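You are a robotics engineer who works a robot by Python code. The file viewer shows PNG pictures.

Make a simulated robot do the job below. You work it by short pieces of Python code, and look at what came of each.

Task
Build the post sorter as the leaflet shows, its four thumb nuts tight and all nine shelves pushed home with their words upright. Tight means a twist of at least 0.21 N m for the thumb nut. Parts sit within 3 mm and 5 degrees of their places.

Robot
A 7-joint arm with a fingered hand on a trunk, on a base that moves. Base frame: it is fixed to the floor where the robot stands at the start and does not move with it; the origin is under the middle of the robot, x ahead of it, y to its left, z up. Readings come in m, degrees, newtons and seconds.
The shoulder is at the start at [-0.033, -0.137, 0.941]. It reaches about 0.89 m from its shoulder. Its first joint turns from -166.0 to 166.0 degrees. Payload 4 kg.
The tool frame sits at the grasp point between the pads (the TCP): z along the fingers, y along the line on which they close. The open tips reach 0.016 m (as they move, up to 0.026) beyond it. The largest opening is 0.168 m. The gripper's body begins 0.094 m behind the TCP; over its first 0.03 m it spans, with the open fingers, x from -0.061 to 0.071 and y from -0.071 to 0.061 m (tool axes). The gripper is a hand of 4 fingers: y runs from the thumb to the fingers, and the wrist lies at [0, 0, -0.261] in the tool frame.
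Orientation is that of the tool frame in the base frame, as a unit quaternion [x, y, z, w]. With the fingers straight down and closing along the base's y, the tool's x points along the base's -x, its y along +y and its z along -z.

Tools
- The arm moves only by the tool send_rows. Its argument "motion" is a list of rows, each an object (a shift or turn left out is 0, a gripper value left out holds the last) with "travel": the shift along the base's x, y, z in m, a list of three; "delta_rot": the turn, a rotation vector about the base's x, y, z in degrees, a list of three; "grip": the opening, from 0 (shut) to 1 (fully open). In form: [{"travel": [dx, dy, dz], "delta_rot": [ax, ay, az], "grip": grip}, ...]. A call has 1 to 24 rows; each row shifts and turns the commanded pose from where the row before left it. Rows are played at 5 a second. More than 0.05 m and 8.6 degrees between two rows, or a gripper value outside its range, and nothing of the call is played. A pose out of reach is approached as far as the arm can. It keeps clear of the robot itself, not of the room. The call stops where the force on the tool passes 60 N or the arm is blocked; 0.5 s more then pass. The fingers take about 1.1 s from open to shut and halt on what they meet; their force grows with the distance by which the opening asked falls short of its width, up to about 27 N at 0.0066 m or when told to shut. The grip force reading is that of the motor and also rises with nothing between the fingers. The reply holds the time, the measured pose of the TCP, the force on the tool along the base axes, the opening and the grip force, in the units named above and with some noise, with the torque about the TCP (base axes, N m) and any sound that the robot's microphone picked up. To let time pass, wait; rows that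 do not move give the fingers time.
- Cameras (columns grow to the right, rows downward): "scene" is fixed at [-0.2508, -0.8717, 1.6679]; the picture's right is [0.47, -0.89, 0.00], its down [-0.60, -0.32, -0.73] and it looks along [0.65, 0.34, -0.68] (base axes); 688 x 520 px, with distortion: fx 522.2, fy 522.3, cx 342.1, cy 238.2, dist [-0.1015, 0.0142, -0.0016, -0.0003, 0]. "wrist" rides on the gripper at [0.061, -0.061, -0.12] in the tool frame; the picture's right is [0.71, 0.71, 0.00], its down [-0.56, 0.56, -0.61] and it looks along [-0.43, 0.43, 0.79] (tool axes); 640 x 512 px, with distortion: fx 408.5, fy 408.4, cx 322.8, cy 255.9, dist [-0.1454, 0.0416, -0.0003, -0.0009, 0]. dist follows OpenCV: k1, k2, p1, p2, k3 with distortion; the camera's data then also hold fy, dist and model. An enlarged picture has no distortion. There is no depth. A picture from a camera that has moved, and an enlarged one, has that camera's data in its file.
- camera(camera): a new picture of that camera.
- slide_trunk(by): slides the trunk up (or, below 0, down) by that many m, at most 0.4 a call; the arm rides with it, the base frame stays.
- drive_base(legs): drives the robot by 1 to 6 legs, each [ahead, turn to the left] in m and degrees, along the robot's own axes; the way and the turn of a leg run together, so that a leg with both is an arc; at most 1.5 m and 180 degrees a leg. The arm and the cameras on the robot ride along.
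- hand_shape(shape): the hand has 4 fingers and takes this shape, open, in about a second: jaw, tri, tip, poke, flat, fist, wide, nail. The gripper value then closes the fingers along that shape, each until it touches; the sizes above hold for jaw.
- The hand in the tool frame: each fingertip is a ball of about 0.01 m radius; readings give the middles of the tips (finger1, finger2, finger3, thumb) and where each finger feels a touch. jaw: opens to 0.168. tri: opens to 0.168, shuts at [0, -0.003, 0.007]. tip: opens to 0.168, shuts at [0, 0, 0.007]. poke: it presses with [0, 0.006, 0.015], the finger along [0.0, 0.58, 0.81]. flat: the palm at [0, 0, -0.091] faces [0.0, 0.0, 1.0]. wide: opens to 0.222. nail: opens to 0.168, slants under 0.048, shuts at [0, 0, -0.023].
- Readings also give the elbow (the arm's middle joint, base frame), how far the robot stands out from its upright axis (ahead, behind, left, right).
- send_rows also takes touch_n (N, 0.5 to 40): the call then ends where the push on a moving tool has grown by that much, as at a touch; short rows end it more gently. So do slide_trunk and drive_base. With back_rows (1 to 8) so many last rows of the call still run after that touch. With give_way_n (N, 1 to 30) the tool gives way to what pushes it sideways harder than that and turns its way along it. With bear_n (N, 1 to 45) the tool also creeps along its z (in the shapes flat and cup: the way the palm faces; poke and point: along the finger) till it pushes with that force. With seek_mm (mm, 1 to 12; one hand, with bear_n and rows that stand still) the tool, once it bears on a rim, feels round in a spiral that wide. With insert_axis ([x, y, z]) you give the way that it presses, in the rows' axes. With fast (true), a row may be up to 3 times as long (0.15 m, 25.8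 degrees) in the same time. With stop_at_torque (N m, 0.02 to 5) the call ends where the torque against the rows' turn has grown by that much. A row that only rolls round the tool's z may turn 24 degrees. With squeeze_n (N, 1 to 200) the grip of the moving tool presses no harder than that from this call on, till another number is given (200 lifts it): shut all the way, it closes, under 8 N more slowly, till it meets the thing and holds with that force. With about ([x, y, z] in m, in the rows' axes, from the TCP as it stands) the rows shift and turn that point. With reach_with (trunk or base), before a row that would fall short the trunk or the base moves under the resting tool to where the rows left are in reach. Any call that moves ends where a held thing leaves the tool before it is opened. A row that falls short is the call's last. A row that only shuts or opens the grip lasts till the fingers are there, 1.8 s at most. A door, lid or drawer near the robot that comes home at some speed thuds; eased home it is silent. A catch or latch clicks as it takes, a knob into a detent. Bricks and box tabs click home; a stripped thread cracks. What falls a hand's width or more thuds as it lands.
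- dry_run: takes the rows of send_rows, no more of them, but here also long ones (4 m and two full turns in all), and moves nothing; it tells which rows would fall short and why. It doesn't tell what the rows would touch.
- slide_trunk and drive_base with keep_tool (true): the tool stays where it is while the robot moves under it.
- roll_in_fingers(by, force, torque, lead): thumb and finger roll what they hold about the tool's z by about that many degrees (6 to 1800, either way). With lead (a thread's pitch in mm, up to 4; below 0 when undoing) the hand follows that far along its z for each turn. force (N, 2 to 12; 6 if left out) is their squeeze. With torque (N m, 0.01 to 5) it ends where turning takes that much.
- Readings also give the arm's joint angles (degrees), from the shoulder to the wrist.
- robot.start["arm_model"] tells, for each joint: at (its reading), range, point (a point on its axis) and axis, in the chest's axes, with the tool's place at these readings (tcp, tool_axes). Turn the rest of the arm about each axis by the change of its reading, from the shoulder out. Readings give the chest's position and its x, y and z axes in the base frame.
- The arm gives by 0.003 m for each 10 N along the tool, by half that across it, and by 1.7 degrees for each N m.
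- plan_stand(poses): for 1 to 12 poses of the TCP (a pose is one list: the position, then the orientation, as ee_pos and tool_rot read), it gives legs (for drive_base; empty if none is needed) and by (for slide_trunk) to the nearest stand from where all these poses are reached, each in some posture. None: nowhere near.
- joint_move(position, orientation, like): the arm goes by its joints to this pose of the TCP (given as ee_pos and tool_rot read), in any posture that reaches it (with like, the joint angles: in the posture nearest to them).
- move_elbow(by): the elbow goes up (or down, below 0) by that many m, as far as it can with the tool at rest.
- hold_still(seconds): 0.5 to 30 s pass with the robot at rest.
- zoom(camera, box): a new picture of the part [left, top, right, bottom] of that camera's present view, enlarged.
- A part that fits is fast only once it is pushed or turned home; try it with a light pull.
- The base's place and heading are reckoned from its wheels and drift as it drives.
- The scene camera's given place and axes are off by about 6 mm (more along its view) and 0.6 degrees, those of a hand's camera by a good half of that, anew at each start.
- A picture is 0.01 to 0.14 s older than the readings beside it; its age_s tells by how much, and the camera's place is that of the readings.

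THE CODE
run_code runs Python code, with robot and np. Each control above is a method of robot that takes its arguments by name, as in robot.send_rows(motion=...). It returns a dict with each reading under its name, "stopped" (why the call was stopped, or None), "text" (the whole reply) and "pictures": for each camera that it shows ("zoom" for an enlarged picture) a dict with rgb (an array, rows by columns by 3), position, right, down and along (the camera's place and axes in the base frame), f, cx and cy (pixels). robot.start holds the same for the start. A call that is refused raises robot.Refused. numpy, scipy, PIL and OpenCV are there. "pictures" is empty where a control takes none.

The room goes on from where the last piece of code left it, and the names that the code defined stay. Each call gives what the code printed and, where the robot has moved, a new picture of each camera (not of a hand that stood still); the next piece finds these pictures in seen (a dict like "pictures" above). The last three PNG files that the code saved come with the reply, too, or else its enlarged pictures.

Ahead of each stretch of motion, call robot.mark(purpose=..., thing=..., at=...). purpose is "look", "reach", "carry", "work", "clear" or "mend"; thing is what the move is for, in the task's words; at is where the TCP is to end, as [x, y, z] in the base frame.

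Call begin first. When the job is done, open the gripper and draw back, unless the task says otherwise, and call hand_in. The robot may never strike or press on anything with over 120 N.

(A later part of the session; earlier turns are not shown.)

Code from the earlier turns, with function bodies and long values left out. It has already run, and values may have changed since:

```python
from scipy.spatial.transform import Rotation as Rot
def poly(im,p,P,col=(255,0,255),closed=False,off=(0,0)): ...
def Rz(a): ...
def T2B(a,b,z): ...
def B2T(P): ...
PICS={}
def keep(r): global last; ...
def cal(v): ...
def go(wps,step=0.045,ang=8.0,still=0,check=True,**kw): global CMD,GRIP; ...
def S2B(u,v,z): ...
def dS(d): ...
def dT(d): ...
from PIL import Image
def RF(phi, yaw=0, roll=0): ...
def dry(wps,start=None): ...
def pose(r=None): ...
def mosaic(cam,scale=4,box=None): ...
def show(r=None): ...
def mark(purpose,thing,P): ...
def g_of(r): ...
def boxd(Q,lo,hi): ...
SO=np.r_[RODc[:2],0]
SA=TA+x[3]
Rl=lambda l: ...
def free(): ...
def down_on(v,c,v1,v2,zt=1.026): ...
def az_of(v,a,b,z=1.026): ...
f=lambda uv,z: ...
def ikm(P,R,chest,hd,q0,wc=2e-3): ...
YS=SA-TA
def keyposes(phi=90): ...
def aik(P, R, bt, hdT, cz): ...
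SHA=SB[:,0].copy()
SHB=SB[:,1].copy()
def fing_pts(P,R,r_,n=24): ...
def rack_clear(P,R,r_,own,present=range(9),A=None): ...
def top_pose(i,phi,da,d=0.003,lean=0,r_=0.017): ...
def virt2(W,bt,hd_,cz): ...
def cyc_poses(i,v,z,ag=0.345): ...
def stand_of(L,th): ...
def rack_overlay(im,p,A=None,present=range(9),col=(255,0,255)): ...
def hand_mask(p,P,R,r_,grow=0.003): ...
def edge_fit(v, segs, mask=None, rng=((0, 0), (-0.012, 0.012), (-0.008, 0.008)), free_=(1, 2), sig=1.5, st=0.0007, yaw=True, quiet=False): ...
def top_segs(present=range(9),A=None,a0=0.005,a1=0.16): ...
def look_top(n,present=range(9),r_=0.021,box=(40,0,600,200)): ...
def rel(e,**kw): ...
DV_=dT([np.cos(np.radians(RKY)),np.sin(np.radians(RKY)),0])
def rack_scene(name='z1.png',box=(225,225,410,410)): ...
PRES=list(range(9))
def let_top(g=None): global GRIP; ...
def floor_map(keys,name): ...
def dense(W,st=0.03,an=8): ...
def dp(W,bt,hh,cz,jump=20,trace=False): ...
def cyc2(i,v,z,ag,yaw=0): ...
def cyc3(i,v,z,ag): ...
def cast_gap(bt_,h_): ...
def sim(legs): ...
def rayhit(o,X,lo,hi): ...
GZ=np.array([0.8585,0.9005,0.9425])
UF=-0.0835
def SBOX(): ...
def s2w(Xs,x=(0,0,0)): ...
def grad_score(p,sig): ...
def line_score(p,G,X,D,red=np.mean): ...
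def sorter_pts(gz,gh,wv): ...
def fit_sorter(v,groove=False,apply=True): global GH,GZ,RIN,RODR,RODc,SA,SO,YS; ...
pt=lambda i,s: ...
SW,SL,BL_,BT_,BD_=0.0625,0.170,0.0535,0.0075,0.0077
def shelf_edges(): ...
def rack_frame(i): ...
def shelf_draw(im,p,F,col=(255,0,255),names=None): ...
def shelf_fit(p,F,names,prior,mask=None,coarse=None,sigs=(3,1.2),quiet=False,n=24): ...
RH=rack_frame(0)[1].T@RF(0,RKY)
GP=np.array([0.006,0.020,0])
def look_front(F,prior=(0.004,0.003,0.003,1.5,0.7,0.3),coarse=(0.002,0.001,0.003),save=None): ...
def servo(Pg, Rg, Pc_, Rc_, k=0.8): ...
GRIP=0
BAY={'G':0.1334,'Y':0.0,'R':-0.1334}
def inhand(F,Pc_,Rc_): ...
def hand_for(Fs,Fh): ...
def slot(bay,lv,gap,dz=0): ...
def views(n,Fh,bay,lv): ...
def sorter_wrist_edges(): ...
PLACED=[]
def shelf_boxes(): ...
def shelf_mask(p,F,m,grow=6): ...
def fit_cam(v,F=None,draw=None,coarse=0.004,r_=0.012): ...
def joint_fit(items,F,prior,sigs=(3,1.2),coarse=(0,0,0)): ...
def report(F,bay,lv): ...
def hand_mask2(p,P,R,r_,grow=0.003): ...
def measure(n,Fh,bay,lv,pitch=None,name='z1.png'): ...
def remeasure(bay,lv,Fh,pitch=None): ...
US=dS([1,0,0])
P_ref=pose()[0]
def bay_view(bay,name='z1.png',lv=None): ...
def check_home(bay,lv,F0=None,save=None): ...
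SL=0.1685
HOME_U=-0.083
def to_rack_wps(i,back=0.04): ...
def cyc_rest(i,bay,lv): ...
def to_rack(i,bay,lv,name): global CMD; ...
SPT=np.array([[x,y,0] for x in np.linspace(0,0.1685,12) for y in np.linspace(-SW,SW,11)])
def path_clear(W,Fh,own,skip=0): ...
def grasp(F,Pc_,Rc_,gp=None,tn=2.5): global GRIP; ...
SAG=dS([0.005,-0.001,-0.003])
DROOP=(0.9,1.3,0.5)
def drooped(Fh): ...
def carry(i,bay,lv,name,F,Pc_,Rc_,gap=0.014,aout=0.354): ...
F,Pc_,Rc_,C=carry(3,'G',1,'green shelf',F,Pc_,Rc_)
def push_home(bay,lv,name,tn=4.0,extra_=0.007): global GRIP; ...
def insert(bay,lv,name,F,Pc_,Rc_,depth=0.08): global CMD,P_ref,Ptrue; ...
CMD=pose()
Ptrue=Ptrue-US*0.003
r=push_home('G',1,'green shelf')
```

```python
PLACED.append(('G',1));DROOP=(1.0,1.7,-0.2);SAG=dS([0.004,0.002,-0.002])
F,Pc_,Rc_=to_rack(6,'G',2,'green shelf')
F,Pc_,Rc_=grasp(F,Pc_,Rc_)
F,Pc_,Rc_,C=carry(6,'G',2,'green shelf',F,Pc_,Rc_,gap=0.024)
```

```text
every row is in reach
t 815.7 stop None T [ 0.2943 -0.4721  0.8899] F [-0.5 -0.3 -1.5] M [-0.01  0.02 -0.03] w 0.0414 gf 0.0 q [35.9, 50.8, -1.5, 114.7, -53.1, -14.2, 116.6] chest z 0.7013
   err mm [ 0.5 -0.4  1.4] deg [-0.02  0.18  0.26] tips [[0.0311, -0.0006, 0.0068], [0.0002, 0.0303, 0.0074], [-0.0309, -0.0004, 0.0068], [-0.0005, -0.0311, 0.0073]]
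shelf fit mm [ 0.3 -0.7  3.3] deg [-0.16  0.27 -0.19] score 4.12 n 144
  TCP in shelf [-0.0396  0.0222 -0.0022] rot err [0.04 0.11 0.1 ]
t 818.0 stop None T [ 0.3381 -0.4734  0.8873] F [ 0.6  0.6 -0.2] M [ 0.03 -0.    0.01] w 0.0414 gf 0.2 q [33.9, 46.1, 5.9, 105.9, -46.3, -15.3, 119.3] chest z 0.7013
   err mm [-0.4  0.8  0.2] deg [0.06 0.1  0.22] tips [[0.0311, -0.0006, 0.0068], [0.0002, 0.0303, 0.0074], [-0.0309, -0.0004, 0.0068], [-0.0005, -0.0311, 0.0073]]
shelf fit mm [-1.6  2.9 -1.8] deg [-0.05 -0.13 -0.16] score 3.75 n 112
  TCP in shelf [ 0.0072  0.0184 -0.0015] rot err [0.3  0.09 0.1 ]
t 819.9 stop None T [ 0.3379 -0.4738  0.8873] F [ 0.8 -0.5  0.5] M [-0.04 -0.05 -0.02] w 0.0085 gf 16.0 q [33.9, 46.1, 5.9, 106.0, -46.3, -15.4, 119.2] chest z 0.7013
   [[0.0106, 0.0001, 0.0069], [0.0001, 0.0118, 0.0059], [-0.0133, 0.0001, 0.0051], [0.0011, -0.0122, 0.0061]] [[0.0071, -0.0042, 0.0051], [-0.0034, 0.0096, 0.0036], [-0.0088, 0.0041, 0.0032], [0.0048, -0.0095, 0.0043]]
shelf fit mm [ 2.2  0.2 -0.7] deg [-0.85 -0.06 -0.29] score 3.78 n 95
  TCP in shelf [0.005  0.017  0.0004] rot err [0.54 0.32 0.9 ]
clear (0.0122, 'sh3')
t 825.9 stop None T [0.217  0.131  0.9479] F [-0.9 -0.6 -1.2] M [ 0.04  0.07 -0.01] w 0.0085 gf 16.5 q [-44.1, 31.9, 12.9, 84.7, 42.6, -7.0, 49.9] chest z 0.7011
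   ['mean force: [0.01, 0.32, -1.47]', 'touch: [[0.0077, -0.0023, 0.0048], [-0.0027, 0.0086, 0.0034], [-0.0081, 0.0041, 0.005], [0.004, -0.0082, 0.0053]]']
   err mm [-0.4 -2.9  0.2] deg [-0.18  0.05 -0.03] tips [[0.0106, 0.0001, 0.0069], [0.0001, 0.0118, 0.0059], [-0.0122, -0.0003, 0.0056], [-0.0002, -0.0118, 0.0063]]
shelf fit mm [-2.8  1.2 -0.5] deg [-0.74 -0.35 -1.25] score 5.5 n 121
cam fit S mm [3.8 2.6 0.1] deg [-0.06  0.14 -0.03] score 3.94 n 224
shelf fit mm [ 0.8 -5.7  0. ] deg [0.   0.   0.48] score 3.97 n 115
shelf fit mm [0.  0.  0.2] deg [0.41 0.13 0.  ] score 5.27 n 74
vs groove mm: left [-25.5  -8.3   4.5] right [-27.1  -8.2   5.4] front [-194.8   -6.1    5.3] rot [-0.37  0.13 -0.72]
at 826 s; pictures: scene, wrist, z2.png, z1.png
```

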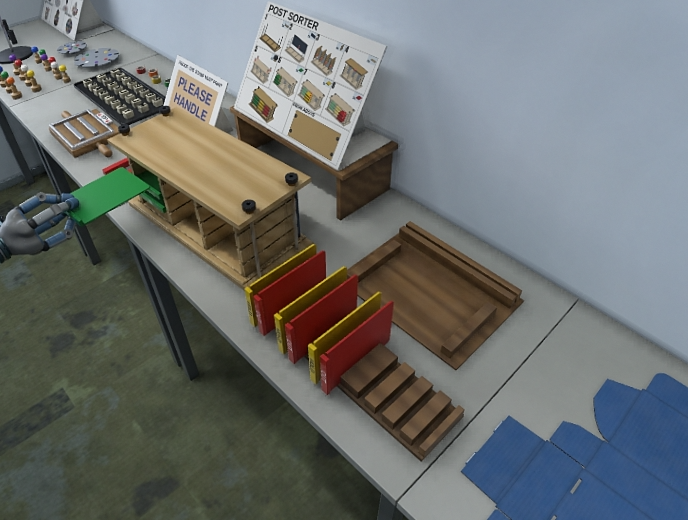

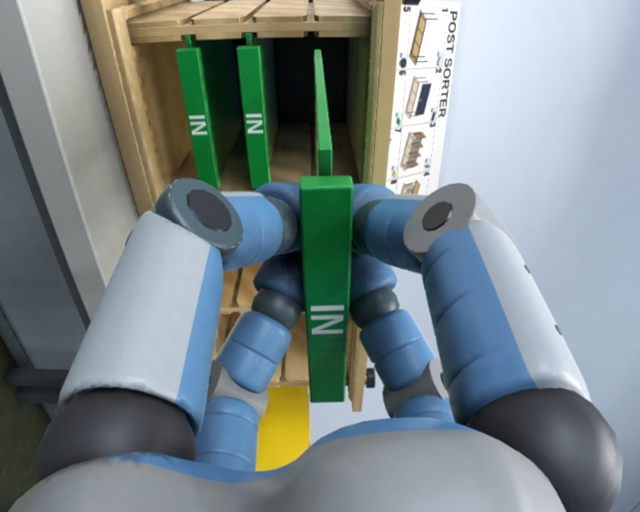

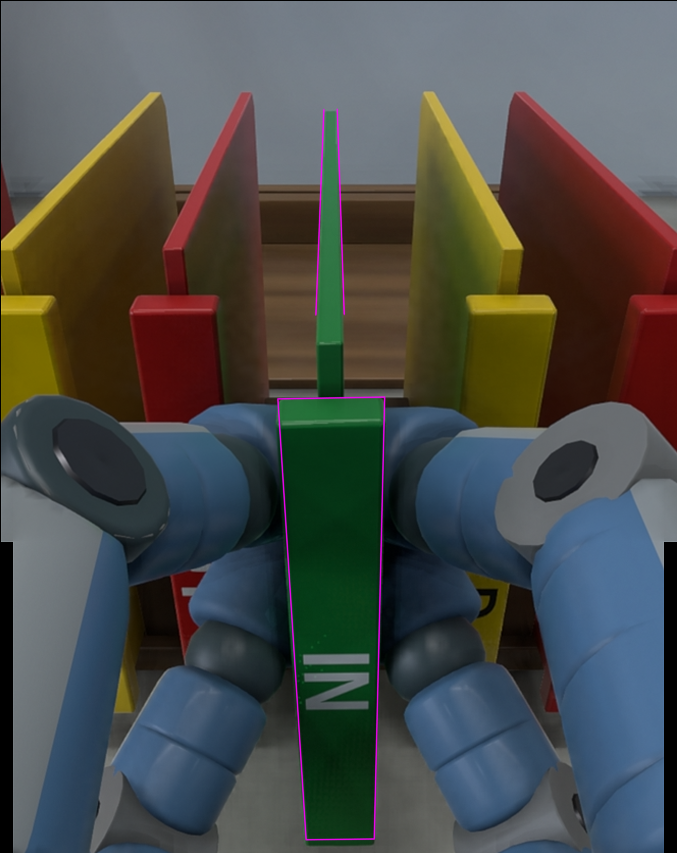

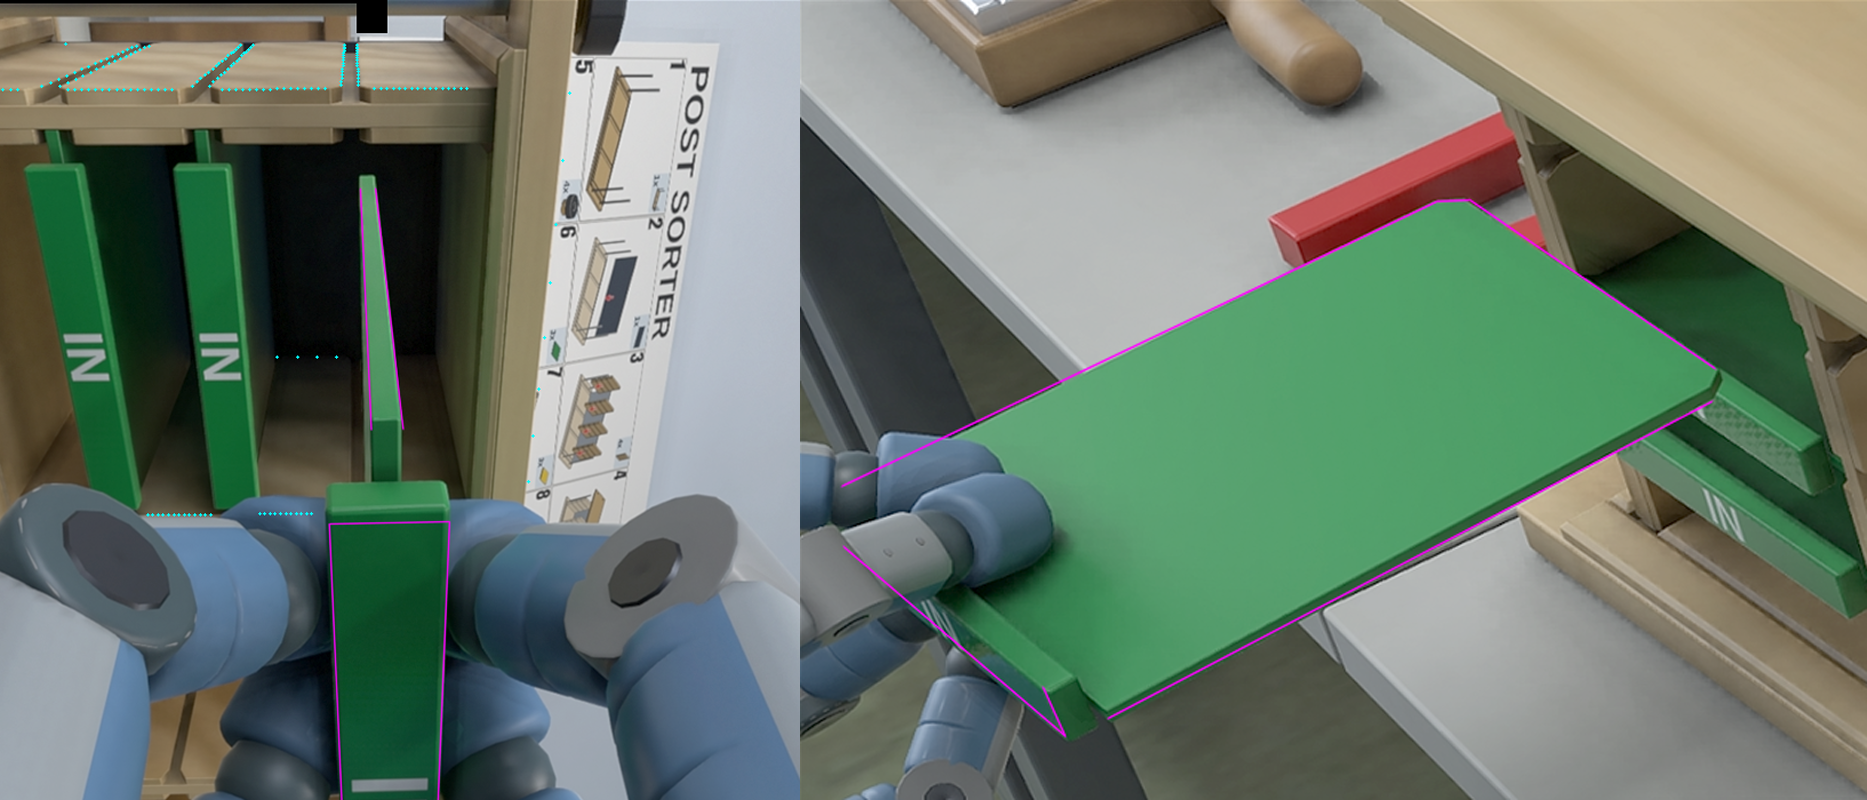

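```python
FRONT=['barlong+1','barlong-1','barend+1','barendb+1','barend-1','side+1+1','side+1-1']
def align(bay,lv,F,Pc_,Rc_,gap=0.008):
    Fh=inhand(F,Pc_,Rc_);Pg,Rg=hand_for(slot(bay,lv,gap),Fh);Pw,Rw=servo(Pg,Rg,Pc_,Rc_,1.0)
    r=go([(Pw,Rw,None,0.008)],ang=1.5,still=1);return remeasure(bay,lv,Fh)
def lined(C): return np.abs(C[:2,1]).max()<0.0035 and np.abs(C[:2,2]).max()<0.003 and abs(C[2,1])<0.005 and abs(C[2,2])<0.003
def finish(bay,lv,name,F,Pc_,Rc_,C):
    if not lined(C): F,Pc_,Rc_,C=align(bay,lv,F,Pc_,Rc_)
    assert lined(C)
    dep=insert(bay,lv,name,F,Pc_,Rc_);assert dep>0.06
    r=push_home(bay,lv,name);u=check_home(bay,lv,save='z3.png');PLACED.append((bay,lv));return u
finish('G',2,'green shelf',F,Pc_,Rc_,C)
```

```text
t 827.2 stop None T [0.2349 0.1406 0.9437] F [-0.7 -0.4 -1.3] M [ 0.05  0.07 -0.01] w 0.0077 gf 16.0 q [-42.0, 30.8, 16.2, 81.5, 41.2, -7.4, 50.2] chest z 0.7011
   ['touch: [[0.0068, -0.0028, 0.0049], [-0.0031, 0.0088, 0.0036], [-0.0083, 0.0039, 0.0045], [0.0049, -0.0072, 0.0057]]']
   err mm [ 0.  -1.   1.2] deg [-0.08 -0.04 -0.19] tips [[0.0106, 0.0001, 0.0069], [0.0001, 0.0118, 0.0059], [-0.0122, -0.0003, 0.0056], [-0.0002, -0.0118, 0.0063]]
shelf fit mm [ 0.9  1.8 -0.3] deg [0.18 0.   0.36] score 4.94 n 137
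cam fit S mm [ 3.9  1.5 -0.7] deg [ 0.11  0.08 -0.09] score 3.91 n 224
shelf fit mm [-1.1 -1.1  0. ] deg [ 0.    0.   -0.36] score 4.12 n 121
shelf fit mm [0.  0.  0.3] deg [-0.12 -0.    0.  ] score 5.22 n 73
vs groove mm: left [-6.5  0.8 -0.2] right [-7.2  0.8 -0.3] front [-175.4    1.7   -0.8] rot [ 0.02 -0.19 -0.32]
t 831.3 stop None T [0.3215 0.1452 0.9465] F [-0.3 -0.2 -1.7] M [ 0.    0.06 -0.02] w 0.0077 gf 16.1 q [-31.0, 24.7, 28.9, 62.1, 35.4, -2.3, 45.7] chest z 0.7011
   ['touch: [[0.0068, -0.0033, 0.0053], [-0.0036, 0.0072, 0.0037], [-0.0087, 0.0046, 0.0045], [0.0044, -0.0078, 0.006]]']
   err mm [ 0.  -1.7  3. ] deg [-0.08  0.03 -0.09] tips [[0.0106, 0.0001, 0.0069], [-0.0002, 0.0107, 0.006], [-0.0122, -0.0003, 0.0056], [-0.0002, -0.0118, 0.0063]]
depth 0.0799
t 832.7 stop None T [0.3215 0.1453 0.9463] F [0.2 0.1 0.2] M [-0.01 -0.03  0.01] w 0.046 gf 0.0 q [-31.1, 24.8, 28.9, 62.3, 35.4, -2.6, 45.8] chest z 0.7011
t 834.6 stop None T [0.2823 0.1219 0.9502] F [0.3 0.1 0.7] M [ 0.02 -0.02  0.  ] w 0.0113 gf 0.1 q [-35.4, 28.7, 19.7, 74.0, 37.1, -3.4, 47.5] chest z 0.7011
   err mm [-1.  -0.9  0.4] deg [ 0.14 -0.03  0.11] tips [[0.0157, 0.0, 0.0072], [-0.0004, 0.017, 0.0066], [-0.018, -0.0004, 0.0069], [0.0001, -0.0151, 0.0063]]
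t 839.8 stop stopped in row 15: the force on the tool changed by as much as was asked; the commanded pose now lies on the row's line, as far along as the tool got T [0.3774 0.1307 0.9503] F [-1.6  1.3  0.6] M [0.02 0.02 0.03] w 0.0 gf 4.9 q [-21.5, 17.7, 38.8, 43.7, 34.3, 5.7, 41.0] chest z 0.7011
   ["stopped in row 15: the force on the tool changed by as much as was asked; the commanded pose now lies on the row's line, as far along as the tool got"]
   err mm [-8.  -0.5  0.5] deg [ 0.14 -0.03  0.11] tips [[0.0111, -0.0004, 0.009], [-0.0003, 0.0105, 0.0083], [-0.0121, -0.0008, 0.0067], [0.0002, -0.0092, 0.0082]]
TCP u -0.1107 expected home -0.1097
sorter du,dv mm [0.1 0.1] dyaw 0.07 grooves [0. 0. 0. 0.] score 4.33
shelf fit mm [5.1 2.  0. ] deg [ 0.    0.   -0.45] score 2.75 n 97
plate front at u=-0.0779, dv=0.0020
at 840 s; pictures: scene, wrist, z1.png, z3.png
```

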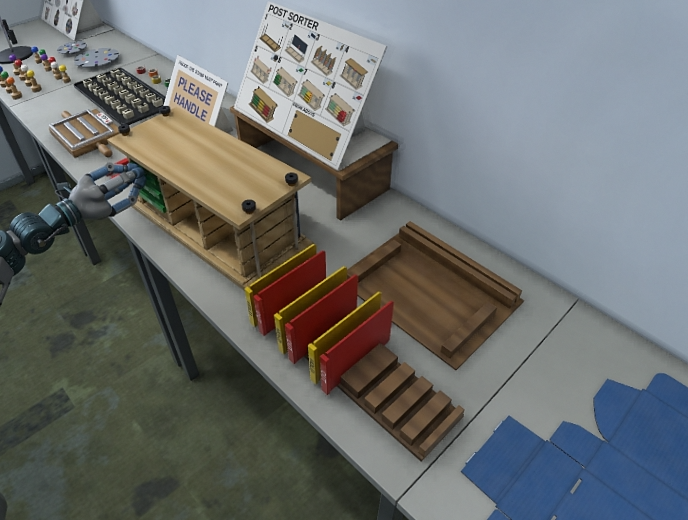

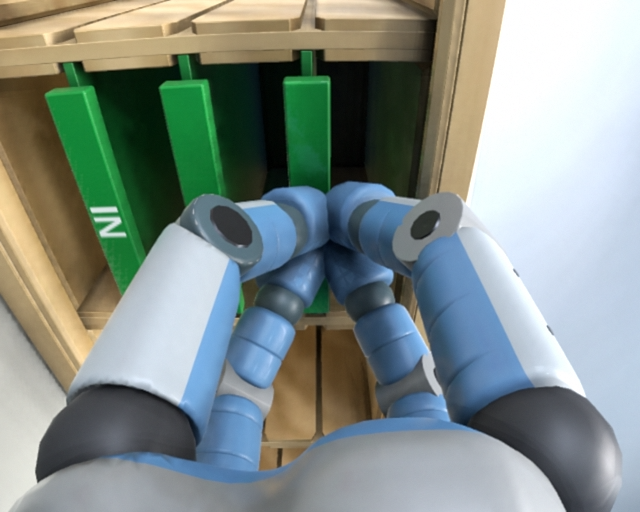

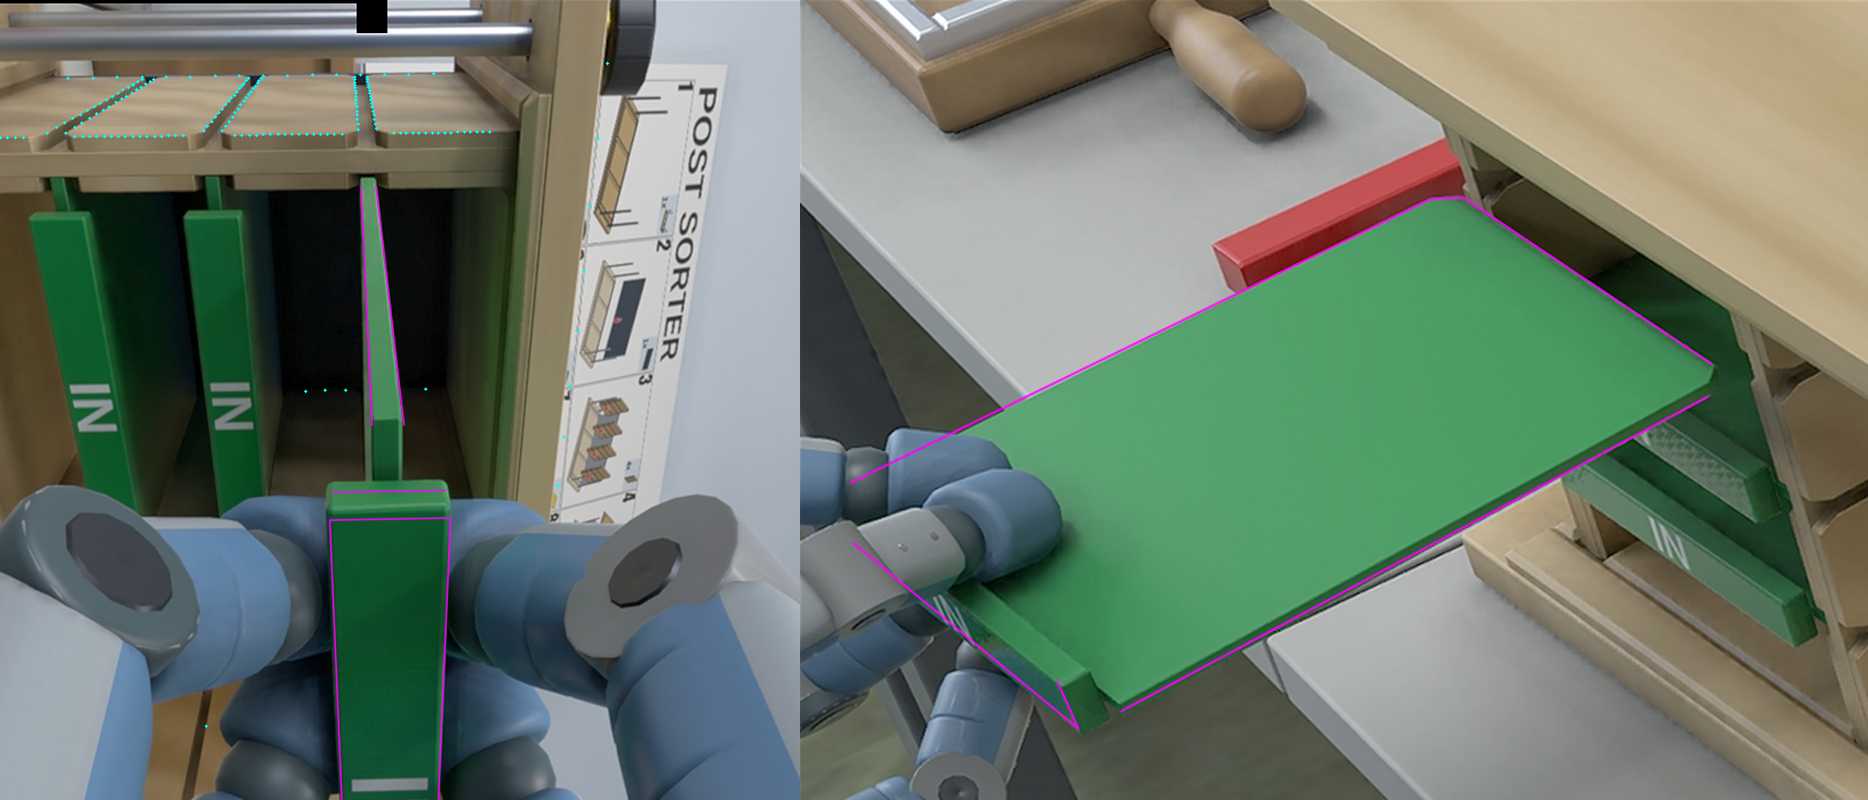

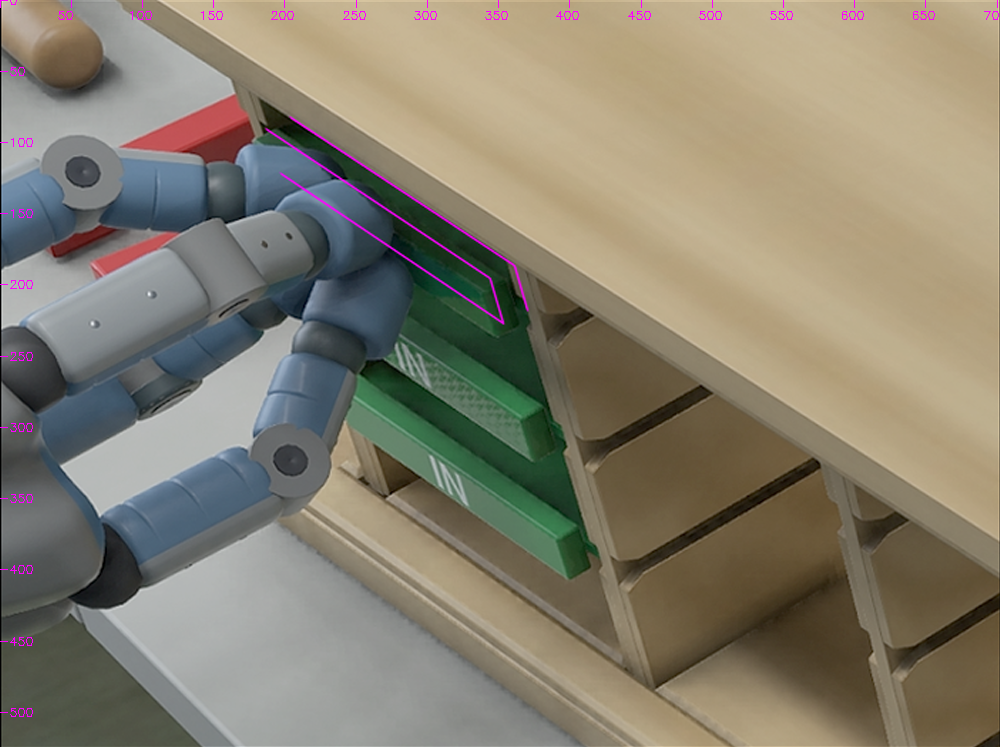

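```python
import inspect
print(SHA,SHB,GP,RH,SL,BD_,HOME_U,BAY,FRONT,DV_)
rack_scene()
```

```text
[0.3356 0.3748 0.3742 0.3328 0.3737 0.3731 0.3338 0.3725 0.372 ] [-0.2869 -0.318  -0.349  -0.3796 -0.4104 -0.4417 -0.4721 -0.5033 -0.5343] [0.006 0.02  0.   ] [[ 0.     -0.      1.    ]
 [ 0.7071 -0.7071 -0.    ]
 [ 0.7071  0.7071 -0.    ]] 0.1685 0.0077 -0.083 {'G': 0.1334, 'Y': 0.0, 'R': -0.1334} ['barlong+1', 'barlong-1', 'barend+1', 'barendb+1', 'barend-1', 'side+1+1', 'side+1-1'] [ 0.948  -0.3181  0.    ]
at 840 s; pictures: z1.png
```

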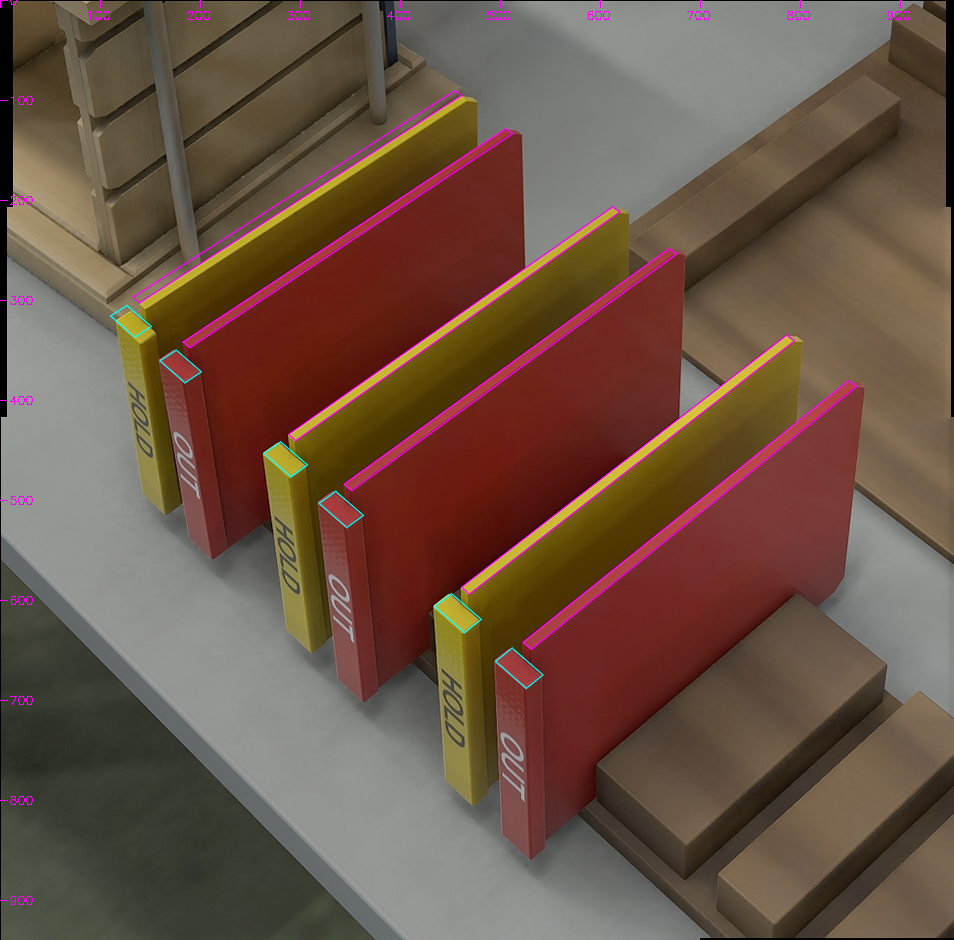

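```python
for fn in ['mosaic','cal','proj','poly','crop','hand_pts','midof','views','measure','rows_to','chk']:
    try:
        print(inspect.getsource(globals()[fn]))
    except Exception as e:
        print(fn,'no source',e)
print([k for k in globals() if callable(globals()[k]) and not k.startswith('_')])
PICS['sx']=mosaic('scene',3,(200,170,520,470));p=cal('sx');im=(255*(p['rgb']/255.)**(1/1.4)).astype(np.uint8).copy()
for a,col in [(0.515,(0,255,0)),(0.545,(255,255,0)),(0.575,(255,0,255)),(0.6,(0,255,255))]:
    poly(im,p,np.array([T2B(a,-0.25,0.8),T2B(a,-0.75,0.8)]),col)
Image.fromarray(im).save('z1.png')
```

```text
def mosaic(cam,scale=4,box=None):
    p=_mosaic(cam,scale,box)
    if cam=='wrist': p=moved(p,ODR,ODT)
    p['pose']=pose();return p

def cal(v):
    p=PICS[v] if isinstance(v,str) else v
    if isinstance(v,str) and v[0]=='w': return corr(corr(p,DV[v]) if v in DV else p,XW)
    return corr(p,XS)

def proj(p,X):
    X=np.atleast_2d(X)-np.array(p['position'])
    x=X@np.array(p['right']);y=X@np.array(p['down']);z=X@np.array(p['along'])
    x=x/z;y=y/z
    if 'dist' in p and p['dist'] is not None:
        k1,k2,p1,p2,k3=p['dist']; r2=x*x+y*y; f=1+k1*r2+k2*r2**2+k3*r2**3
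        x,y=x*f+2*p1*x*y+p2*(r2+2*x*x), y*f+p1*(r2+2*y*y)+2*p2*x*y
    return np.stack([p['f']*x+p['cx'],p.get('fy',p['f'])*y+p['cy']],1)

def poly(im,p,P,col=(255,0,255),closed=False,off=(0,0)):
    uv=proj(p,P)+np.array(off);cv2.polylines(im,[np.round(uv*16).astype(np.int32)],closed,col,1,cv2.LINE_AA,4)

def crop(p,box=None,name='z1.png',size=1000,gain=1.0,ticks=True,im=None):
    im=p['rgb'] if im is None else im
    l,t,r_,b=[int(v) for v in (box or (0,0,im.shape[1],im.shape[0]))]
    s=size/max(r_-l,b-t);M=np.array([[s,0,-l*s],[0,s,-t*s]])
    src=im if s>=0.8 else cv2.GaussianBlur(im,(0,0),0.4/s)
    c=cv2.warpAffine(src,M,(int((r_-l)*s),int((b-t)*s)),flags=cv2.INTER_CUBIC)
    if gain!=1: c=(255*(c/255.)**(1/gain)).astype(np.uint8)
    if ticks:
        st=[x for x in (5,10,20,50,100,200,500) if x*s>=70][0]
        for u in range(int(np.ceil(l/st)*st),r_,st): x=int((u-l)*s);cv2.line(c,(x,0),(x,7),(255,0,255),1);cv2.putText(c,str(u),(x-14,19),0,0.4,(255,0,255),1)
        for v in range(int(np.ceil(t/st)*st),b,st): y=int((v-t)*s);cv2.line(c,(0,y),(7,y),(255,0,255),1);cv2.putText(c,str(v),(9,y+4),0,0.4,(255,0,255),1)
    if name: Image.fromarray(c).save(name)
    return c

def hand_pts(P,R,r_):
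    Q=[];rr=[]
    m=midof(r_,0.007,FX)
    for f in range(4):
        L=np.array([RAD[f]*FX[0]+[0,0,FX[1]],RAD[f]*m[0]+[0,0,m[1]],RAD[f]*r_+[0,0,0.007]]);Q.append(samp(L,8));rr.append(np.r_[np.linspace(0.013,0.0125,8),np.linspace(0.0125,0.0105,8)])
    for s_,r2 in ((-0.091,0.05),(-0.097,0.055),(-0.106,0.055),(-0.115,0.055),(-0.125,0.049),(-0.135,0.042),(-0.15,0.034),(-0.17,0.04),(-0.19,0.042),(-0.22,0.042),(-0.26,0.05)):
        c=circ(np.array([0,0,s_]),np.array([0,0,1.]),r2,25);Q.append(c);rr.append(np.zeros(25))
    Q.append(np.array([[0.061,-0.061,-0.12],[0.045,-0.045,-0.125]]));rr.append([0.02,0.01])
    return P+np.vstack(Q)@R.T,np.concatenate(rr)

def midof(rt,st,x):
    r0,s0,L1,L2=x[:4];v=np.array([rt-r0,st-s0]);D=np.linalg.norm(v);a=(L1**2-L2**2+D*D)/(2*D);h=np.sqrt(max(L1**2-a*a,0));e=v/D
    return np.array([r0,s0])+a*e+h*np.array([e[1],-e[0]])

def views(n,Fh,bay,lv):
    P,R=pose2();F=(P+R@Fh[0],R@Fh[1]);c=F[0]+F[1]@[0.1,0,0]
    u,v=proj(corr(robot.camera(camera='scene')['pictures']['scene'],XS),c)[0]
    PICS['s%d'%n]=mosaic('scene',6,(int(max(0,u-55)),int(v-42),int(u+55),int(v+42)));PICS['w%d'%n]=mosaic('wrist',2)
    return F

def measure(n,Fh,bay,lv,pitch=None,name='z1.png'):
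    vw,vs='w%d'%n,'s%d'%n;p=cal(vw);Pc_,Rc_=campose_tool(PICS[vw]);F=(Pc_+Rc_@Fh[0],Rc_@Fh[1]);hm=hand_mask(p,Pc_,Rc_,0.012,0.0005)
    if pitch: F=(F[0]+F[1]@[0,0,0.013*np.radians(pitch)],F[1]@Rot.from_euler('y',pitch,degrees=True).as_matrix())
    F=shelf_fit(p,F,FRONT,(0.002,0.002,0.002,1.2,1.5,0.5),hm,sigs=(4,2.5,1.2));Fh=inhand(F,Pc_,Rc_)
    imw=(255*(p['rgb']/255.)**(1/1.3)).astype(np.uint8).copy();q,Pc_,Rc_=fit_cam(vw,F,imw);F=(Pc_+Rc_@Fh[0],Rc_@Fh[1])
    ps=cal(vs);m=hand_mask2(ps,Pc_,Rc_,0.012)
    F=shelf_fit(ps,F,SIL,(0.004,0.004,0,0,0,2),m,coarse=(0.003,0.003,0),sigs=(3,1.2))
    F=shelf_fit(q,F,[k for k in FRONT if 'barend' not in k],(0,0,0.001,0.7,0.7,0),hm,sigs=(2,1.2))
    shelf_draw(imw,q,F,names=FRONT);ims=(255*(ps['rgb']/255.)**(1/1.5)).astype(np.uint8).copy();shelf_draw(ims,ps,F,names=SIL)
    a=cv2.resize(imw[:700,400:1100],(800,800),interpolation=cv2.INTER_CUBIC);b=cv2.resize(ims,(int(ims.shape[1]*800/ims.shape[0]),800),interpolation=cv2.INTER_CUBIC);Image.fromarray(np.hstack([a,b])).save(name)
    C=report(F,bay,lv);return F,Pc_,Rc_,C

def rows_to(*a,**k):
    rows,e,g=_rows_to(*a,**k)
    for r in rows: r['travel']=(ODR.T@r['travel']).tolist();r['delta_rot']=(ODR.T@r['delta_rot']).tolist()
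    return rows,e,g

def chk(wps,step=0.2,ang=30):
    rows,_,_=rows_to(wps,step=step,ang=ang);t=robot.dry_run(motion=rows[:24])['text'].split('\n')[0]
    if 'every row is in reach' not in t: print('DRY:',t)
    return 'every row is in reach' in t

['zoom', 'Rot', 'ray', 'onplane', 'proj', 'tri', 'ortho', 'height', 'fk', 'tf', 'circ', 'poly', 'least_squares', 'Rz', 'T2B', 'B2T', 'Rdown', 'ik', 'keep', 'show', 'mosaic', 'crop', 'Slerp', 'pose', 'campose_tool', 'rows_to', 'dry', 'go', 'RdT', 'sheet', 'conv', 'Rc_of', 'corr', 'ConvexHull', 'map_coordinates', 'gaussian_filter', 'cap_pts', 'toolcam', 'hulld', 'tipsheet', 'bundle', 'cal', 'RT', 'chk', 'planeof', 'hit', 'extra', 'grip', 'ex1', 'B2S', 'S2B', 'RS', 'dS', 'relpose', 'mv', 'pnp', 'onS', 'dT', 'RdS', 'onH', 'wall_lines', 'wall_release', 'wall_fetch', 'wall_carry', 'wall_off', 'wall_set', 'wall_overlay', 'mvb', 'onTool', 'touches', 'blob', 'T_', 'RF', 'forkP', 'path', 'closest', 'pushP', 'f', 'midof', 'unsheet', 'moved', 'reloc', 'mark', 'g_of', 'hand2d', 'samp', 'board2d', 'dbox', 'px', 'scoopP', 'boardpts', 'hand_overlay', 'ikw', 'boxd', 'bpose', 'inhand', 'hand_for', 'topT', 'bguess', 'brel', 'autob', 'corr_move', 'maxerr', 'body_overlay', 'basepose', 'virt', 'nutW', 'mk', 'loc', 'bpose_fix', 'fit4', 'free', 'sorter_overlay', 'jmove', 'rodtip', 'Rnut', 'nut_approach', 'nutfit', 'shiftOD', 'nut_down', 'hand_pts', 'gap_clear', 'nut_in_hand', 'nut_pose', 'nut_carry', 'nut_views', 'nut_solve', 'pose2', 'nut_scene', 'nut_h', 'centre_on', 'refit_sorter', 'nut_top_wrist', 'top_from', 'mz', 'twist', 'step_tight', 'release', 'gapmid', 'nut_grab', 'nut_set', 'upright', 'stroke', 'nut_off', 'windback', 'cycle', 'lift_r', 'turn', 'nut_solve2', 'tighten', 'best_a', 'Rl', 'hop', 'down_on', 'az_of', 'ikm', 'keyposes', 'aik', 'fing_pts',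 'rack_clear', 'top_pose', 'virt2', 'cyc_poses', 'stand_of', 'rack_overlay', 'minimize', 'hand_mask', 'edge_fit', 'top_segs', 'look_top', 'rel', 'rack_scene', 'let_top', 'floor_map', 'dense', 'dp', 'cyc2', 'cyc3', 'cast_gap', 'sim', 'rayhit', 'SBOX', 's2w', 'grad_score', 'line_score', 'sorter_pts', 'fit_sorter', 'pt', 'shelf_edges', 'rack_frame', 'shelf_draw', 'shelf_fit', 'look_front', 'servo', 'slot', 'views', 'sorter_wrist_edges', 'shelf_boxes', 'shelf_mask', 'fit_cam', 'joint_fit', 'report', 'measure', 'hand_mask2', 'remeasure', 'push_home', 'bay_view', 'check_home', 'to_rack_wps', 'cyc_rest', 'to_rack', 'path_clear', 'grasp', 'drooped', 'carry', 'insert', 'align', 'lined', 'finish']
at 840 s; pictures: z1.png
```

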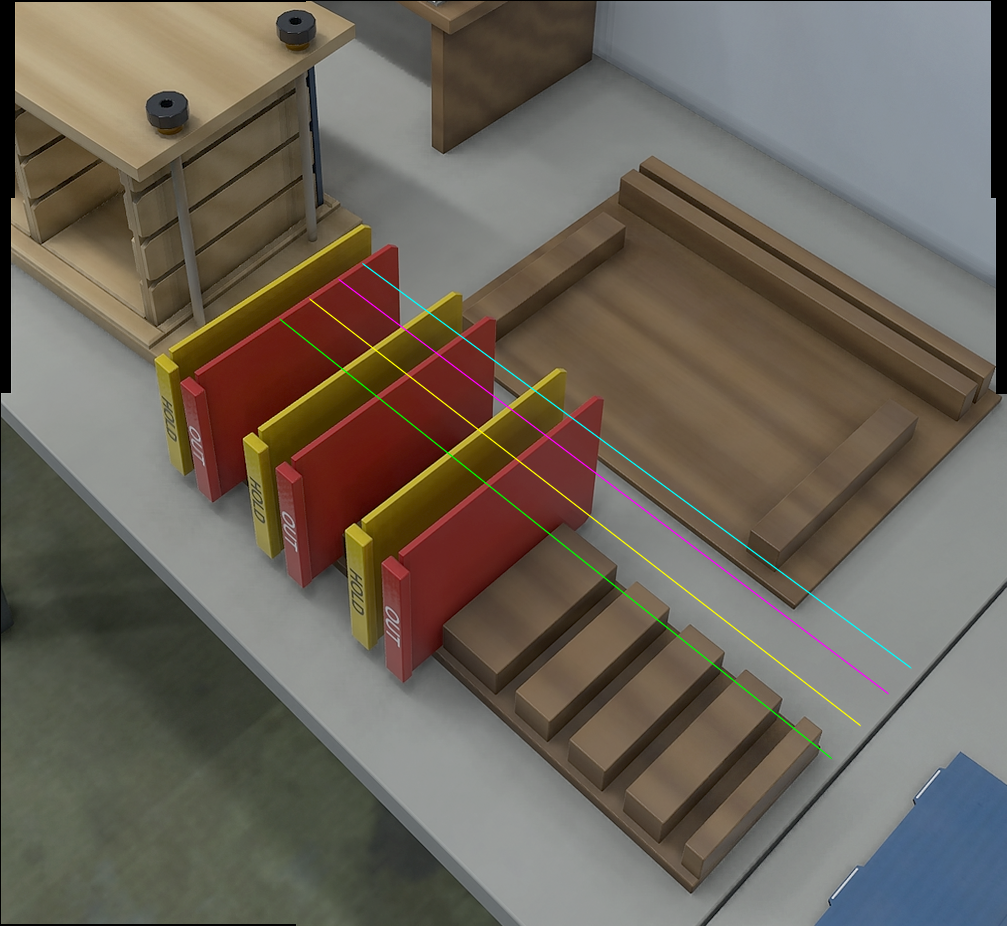

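```python
ROPEN=0.039
def to_rack_wps(i,back=0.04):
    Fr=rack_frame(i);Pp=Fr[0]+Fr[1]@[-back,GP[1],0];Rp=Fr[1]@RH;P,R=CMD or pose()
    Rm=Rot.from_rotvec(0.85*Rot.from_matrix(Rp@R.T).as_rotvec()).as_matrix()@R
    aa=min(B2T(Pp)[0]-0.02,min(SHA[j] for j in PRES if j<=i+1)-0.055)
    return [(P-US*0.035+[0,0,0.004],R,None,0.018),(T2B(aa,B2T(Pp)[1]+0.045,0.889),Rm,g_of(ROPEN)),(Pp-Fr[1][:,0]*0.012,Rp,None,0.03),(Pp,Rp,None,0.012)]
A=SHA.copy();pres=list(PRES)
for i in (1,4,7):
    Fr=rack_frame(i);A[i+1]=SHA[i]+0.002+0.0175+0.0077+0.0002
    for r_ in (0.039,0.028,0.0177):
        print(i,r_,rack_clear(Fr[0]+Fr[1]@[0.002,0.02,0],Fr[1]@RH,r_,i,pres,A))
    pres.remove(i)
print(A)
CMD=None
W=to_rack_wps(1)
print(dry(W+cyc_rest(1,'Y',0)))
D=dense([pose()]+[w[:2] for w in W],0.01,3)
print([min(rack_clear(P,R,0.039,1,PRES).items(),key=lambda x:x[1]) for P,R in D[::3]])
```

```text
1 0.039 {'ownplate': 0.015, 'ownbar': 0.0115, 'plates': 0.0082, 'bars': 0.0005, 'sorter': 0.0664, 'table': 0.0292}
1 0.028 {'ownplate': 0.0072, 'ownbar': 0.0045, 'plates': 0.0102, 'bars': 0.001, 'sorter': 0.0753, 'table': 0.034}
1 0.0177 {'ownplate': -0.0001, 'ownbar': -0.0018, 'plates': 0.0143, 'bars': 0.0049, 'sorter': 0.0827, 'table': 0.0395}
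4 0.039 {'ownplate': 0.015, 'ownbar': 0.0115, 'plates': 0.0082, 'bars': 0.0005, 'sorter': 0.142, 'table': 0.0292}
4 0.028 {'ownplate': 0.0072, 'ownbar': 0.0045, 'plates': 0.0103, 'bars': 0.001, 'sorter': 0.1454, 'table': 0.034}
4 0.0177 {'ownplate': -0.0001, 'ownbar': -0.0018, 'plates': 0.0144, 'bars': 0.005, 'sorter': 0.15, 'table': 0.0395}
7 0.039 {'ownplate': 0.015, 'ownbar': 0.0115, 'plates': 0.0082, 'bars': 0.0005, 'sorter': 0.224, 'table': 0.0292}
7 0.028 {'ownplate': 0.0072, 'ownbar': 0.0045, 'plates': 0.0102, 'bars': 0.0009, 'sorter': 0.228, 'table': 0.034}
7 0.0177 {'ownplate': -0.0001, 'ownbar': -0.0018, 'plates': 0.0142, 'bars': 0.0048, 'sorter': 0.2331, 'table': 0.0395}
[0.3356 0.3748 0.4022 0.3328 0.3737 0.4011 0.3338 0.3725 0.3999]
every row is in reach
fingertips at the last pose, as now bent (base frame): [[0.391, -0.124, 0.88], [0.386, -0.138, 0.879], [0.385, -0.139, 0.863], [0.39, -0.125, 0.866]]
[('sorter', -0.001), ('sorter', 0.0223), ('sorter', 0.0345), ('sorter', 0.0392), ('sorter', 0.044), ('sorter', 0.049), ('sorter', 0.0542), ('table', 0.0519), ('table', 0.0469), ('table', 0.0429), ('table', 0.0398), ('table', 0.0376), ('table', 0.0362), ('table', 0.0353), ('table', 0.0348), ('table', 0.0343), ('ownbar', 0.0302), ('bars', 0.0204)]
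at 840 s; pictures: scene, wrist
```

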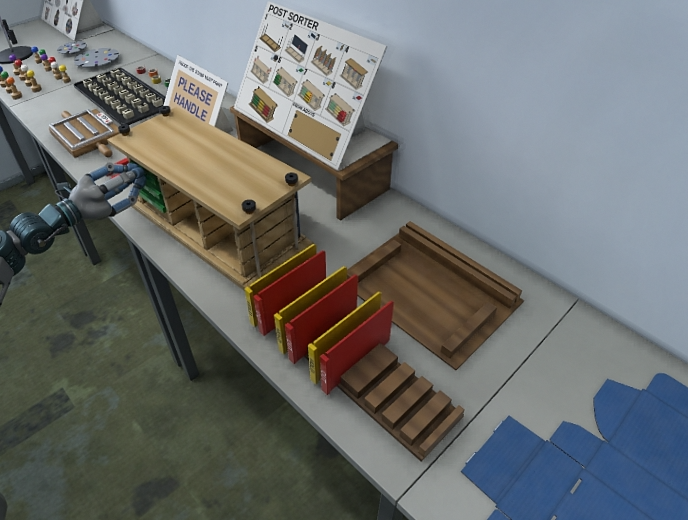

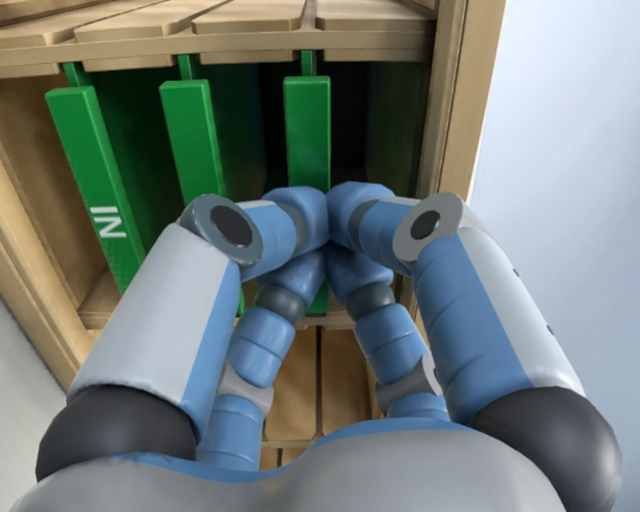

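```python
F,Pc_,Rc_=to_rack(1,'Y',0,'first yellow shelf')
print(B2T(F[0]).round(4))
```

```text
every row is in reach
t 843.3 stop None T [ 0.3359 -0.3148  0.891 ] F [ 0.   0.2 -0.2] M [-0.02  0.03  0.02] w 0.0579 gf 0.1 q [4.3, 58.9, -0.4, 111.6, -28.8, -18.7, 124.8] chest z 0.7011
   err mm [1.1 2.7 2.5] deg [-0.16  0.07  0.04] tips [[0.0379, 0.0001, 0.0065], [-0.0006, 0.0377, 0.0069], [-0.0381, -0.0002, 0.007], [0.0004, -0.0383, 0.0067]]
shelf fit mm [-0.1  0.3  5.3] deg [ 1.81  0.17 -0.02] score 4.02 n 168
  TCP in shelf [-0.0369  0.0229 -0.0063] rot err [-0.1   0.1  -2.04]
[ 0.3747 -0.3232  0.8688]
at 843 s; pictures: scene, wrist, z1.png
```

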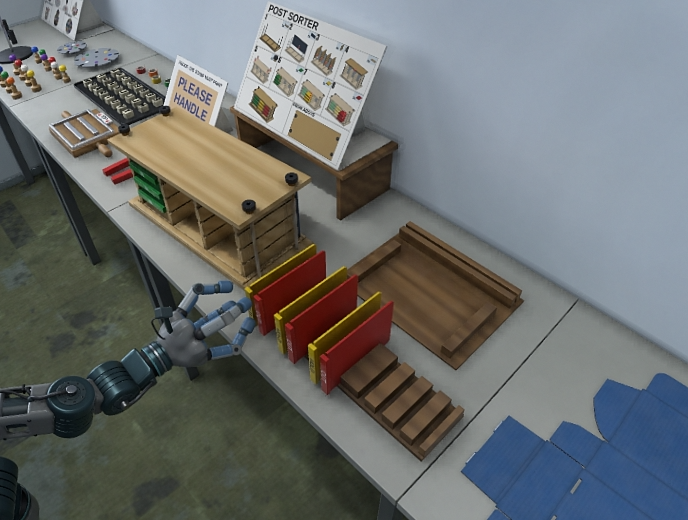

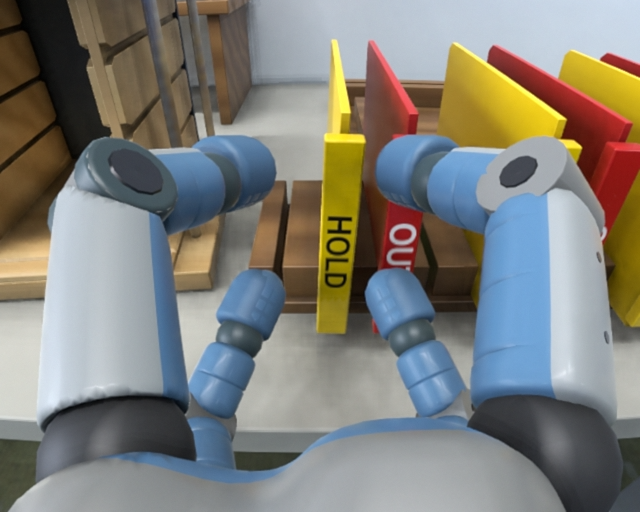

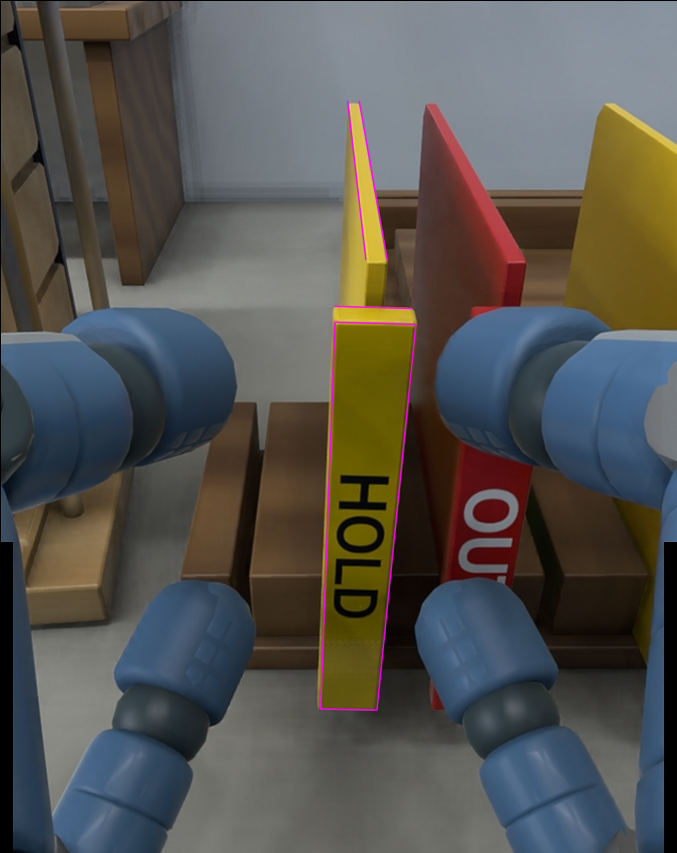

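```python
def go_in(F,Pc_,Rc_,gp,tn=3.0):
    gp=np.array(gp,float)
    Pw,Rw=servo(F[0]+F[1]@(gp+[-0.0008,0.001,0]),F[1]@RH,Pc_,Rc_,0.8)
    r=go([(Pw-F[1][:,0]*(gp[0]+0.031),Rw,None,0.006),(Pw,Rw,None,0.006)],touch_n=tn)
    print('  touch',last.get('touch'),last.get('sound'))
    F,Pc_,Rc_=look_front(F,save='z1.png');return F,Pc_,Rc_,r
def pinch(F):
    global GRIP
    r=keep(robot.send_rows(motion=[{'grip':0.0},{'grip':0.0}],squeeze_n=16));GRIP=0;show();print('  ',last['fingertips'],last.get('touch'))
    return look_front(F,save='z2.png')
F,Pc_,Rc_,r=go_in(F,Pc_,Rc_,[0.002,0.02,0])
print(r['text'][:600])
```

```text
t 845.5 stop None T [ 0.3744 -0.323   0.8865] F [-0.1 -0.1  0.4] M [ 0.03 -0.01  0.01] w 0.0579 gf 0.0 q [5.7, 54.6, 6.6, 103.8, -25.6, -18.5, 127.7] chest z 0.7011
   err mm [1.5 1.1 0.1] deg [-0.19  0.19 -0.14] tips [[0.0379, 0.0001, 0.0065], [-0.0006, 0.0377, 0.0069], [-0.0381, -0.0002, 0.007], [0.0004, -0.0383, 0.0067]]
  touch None None
shelf fit mm [-1.4  0.5 -1.1] deg [ 0.1  -0.02  0.  ] score 4.12 n 168
  TCP in shelf [-0.0004  0.0189  0.0001] rot err [-0.15  0.08 -0.45]
clock: 845.5
ee_pos: [0.2534, -0.4263, 0.8922]
tool_rot: [0.595, -0.384, 0.686, -0.166]
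contact_force: [-0.1, -0.1, 0.4]
torque: [0.02, -0.02, 0.01]
gripper_width: 0.0579
grip_force: 0.0
shape: jaw
fingertips: [[0.0379, 0.0001, 0.0065], [-0.0006, 0.0377, 0.0069], [-0.0381, -0.0002, 0.007], [0.0004, -0.0383, 0.0067]]
joint angles: [5.7, 54.6, 6.6, 103.8, -25.6, -18.5, 127.7]
elbow: [-0.2151, -0.1756, 0.9542]
joints allow a turn about the tool's z of: [40.0, -300.0]
trunk travel left (down, up): [-0.184, 0.406]
robot x, y, heading: [-0.4829, -0.1792, 16.9]
stands out: [0.67, 0.264, 0.267, 0.49]
at 846 s; pictures: scene, wrist, z1.png
```

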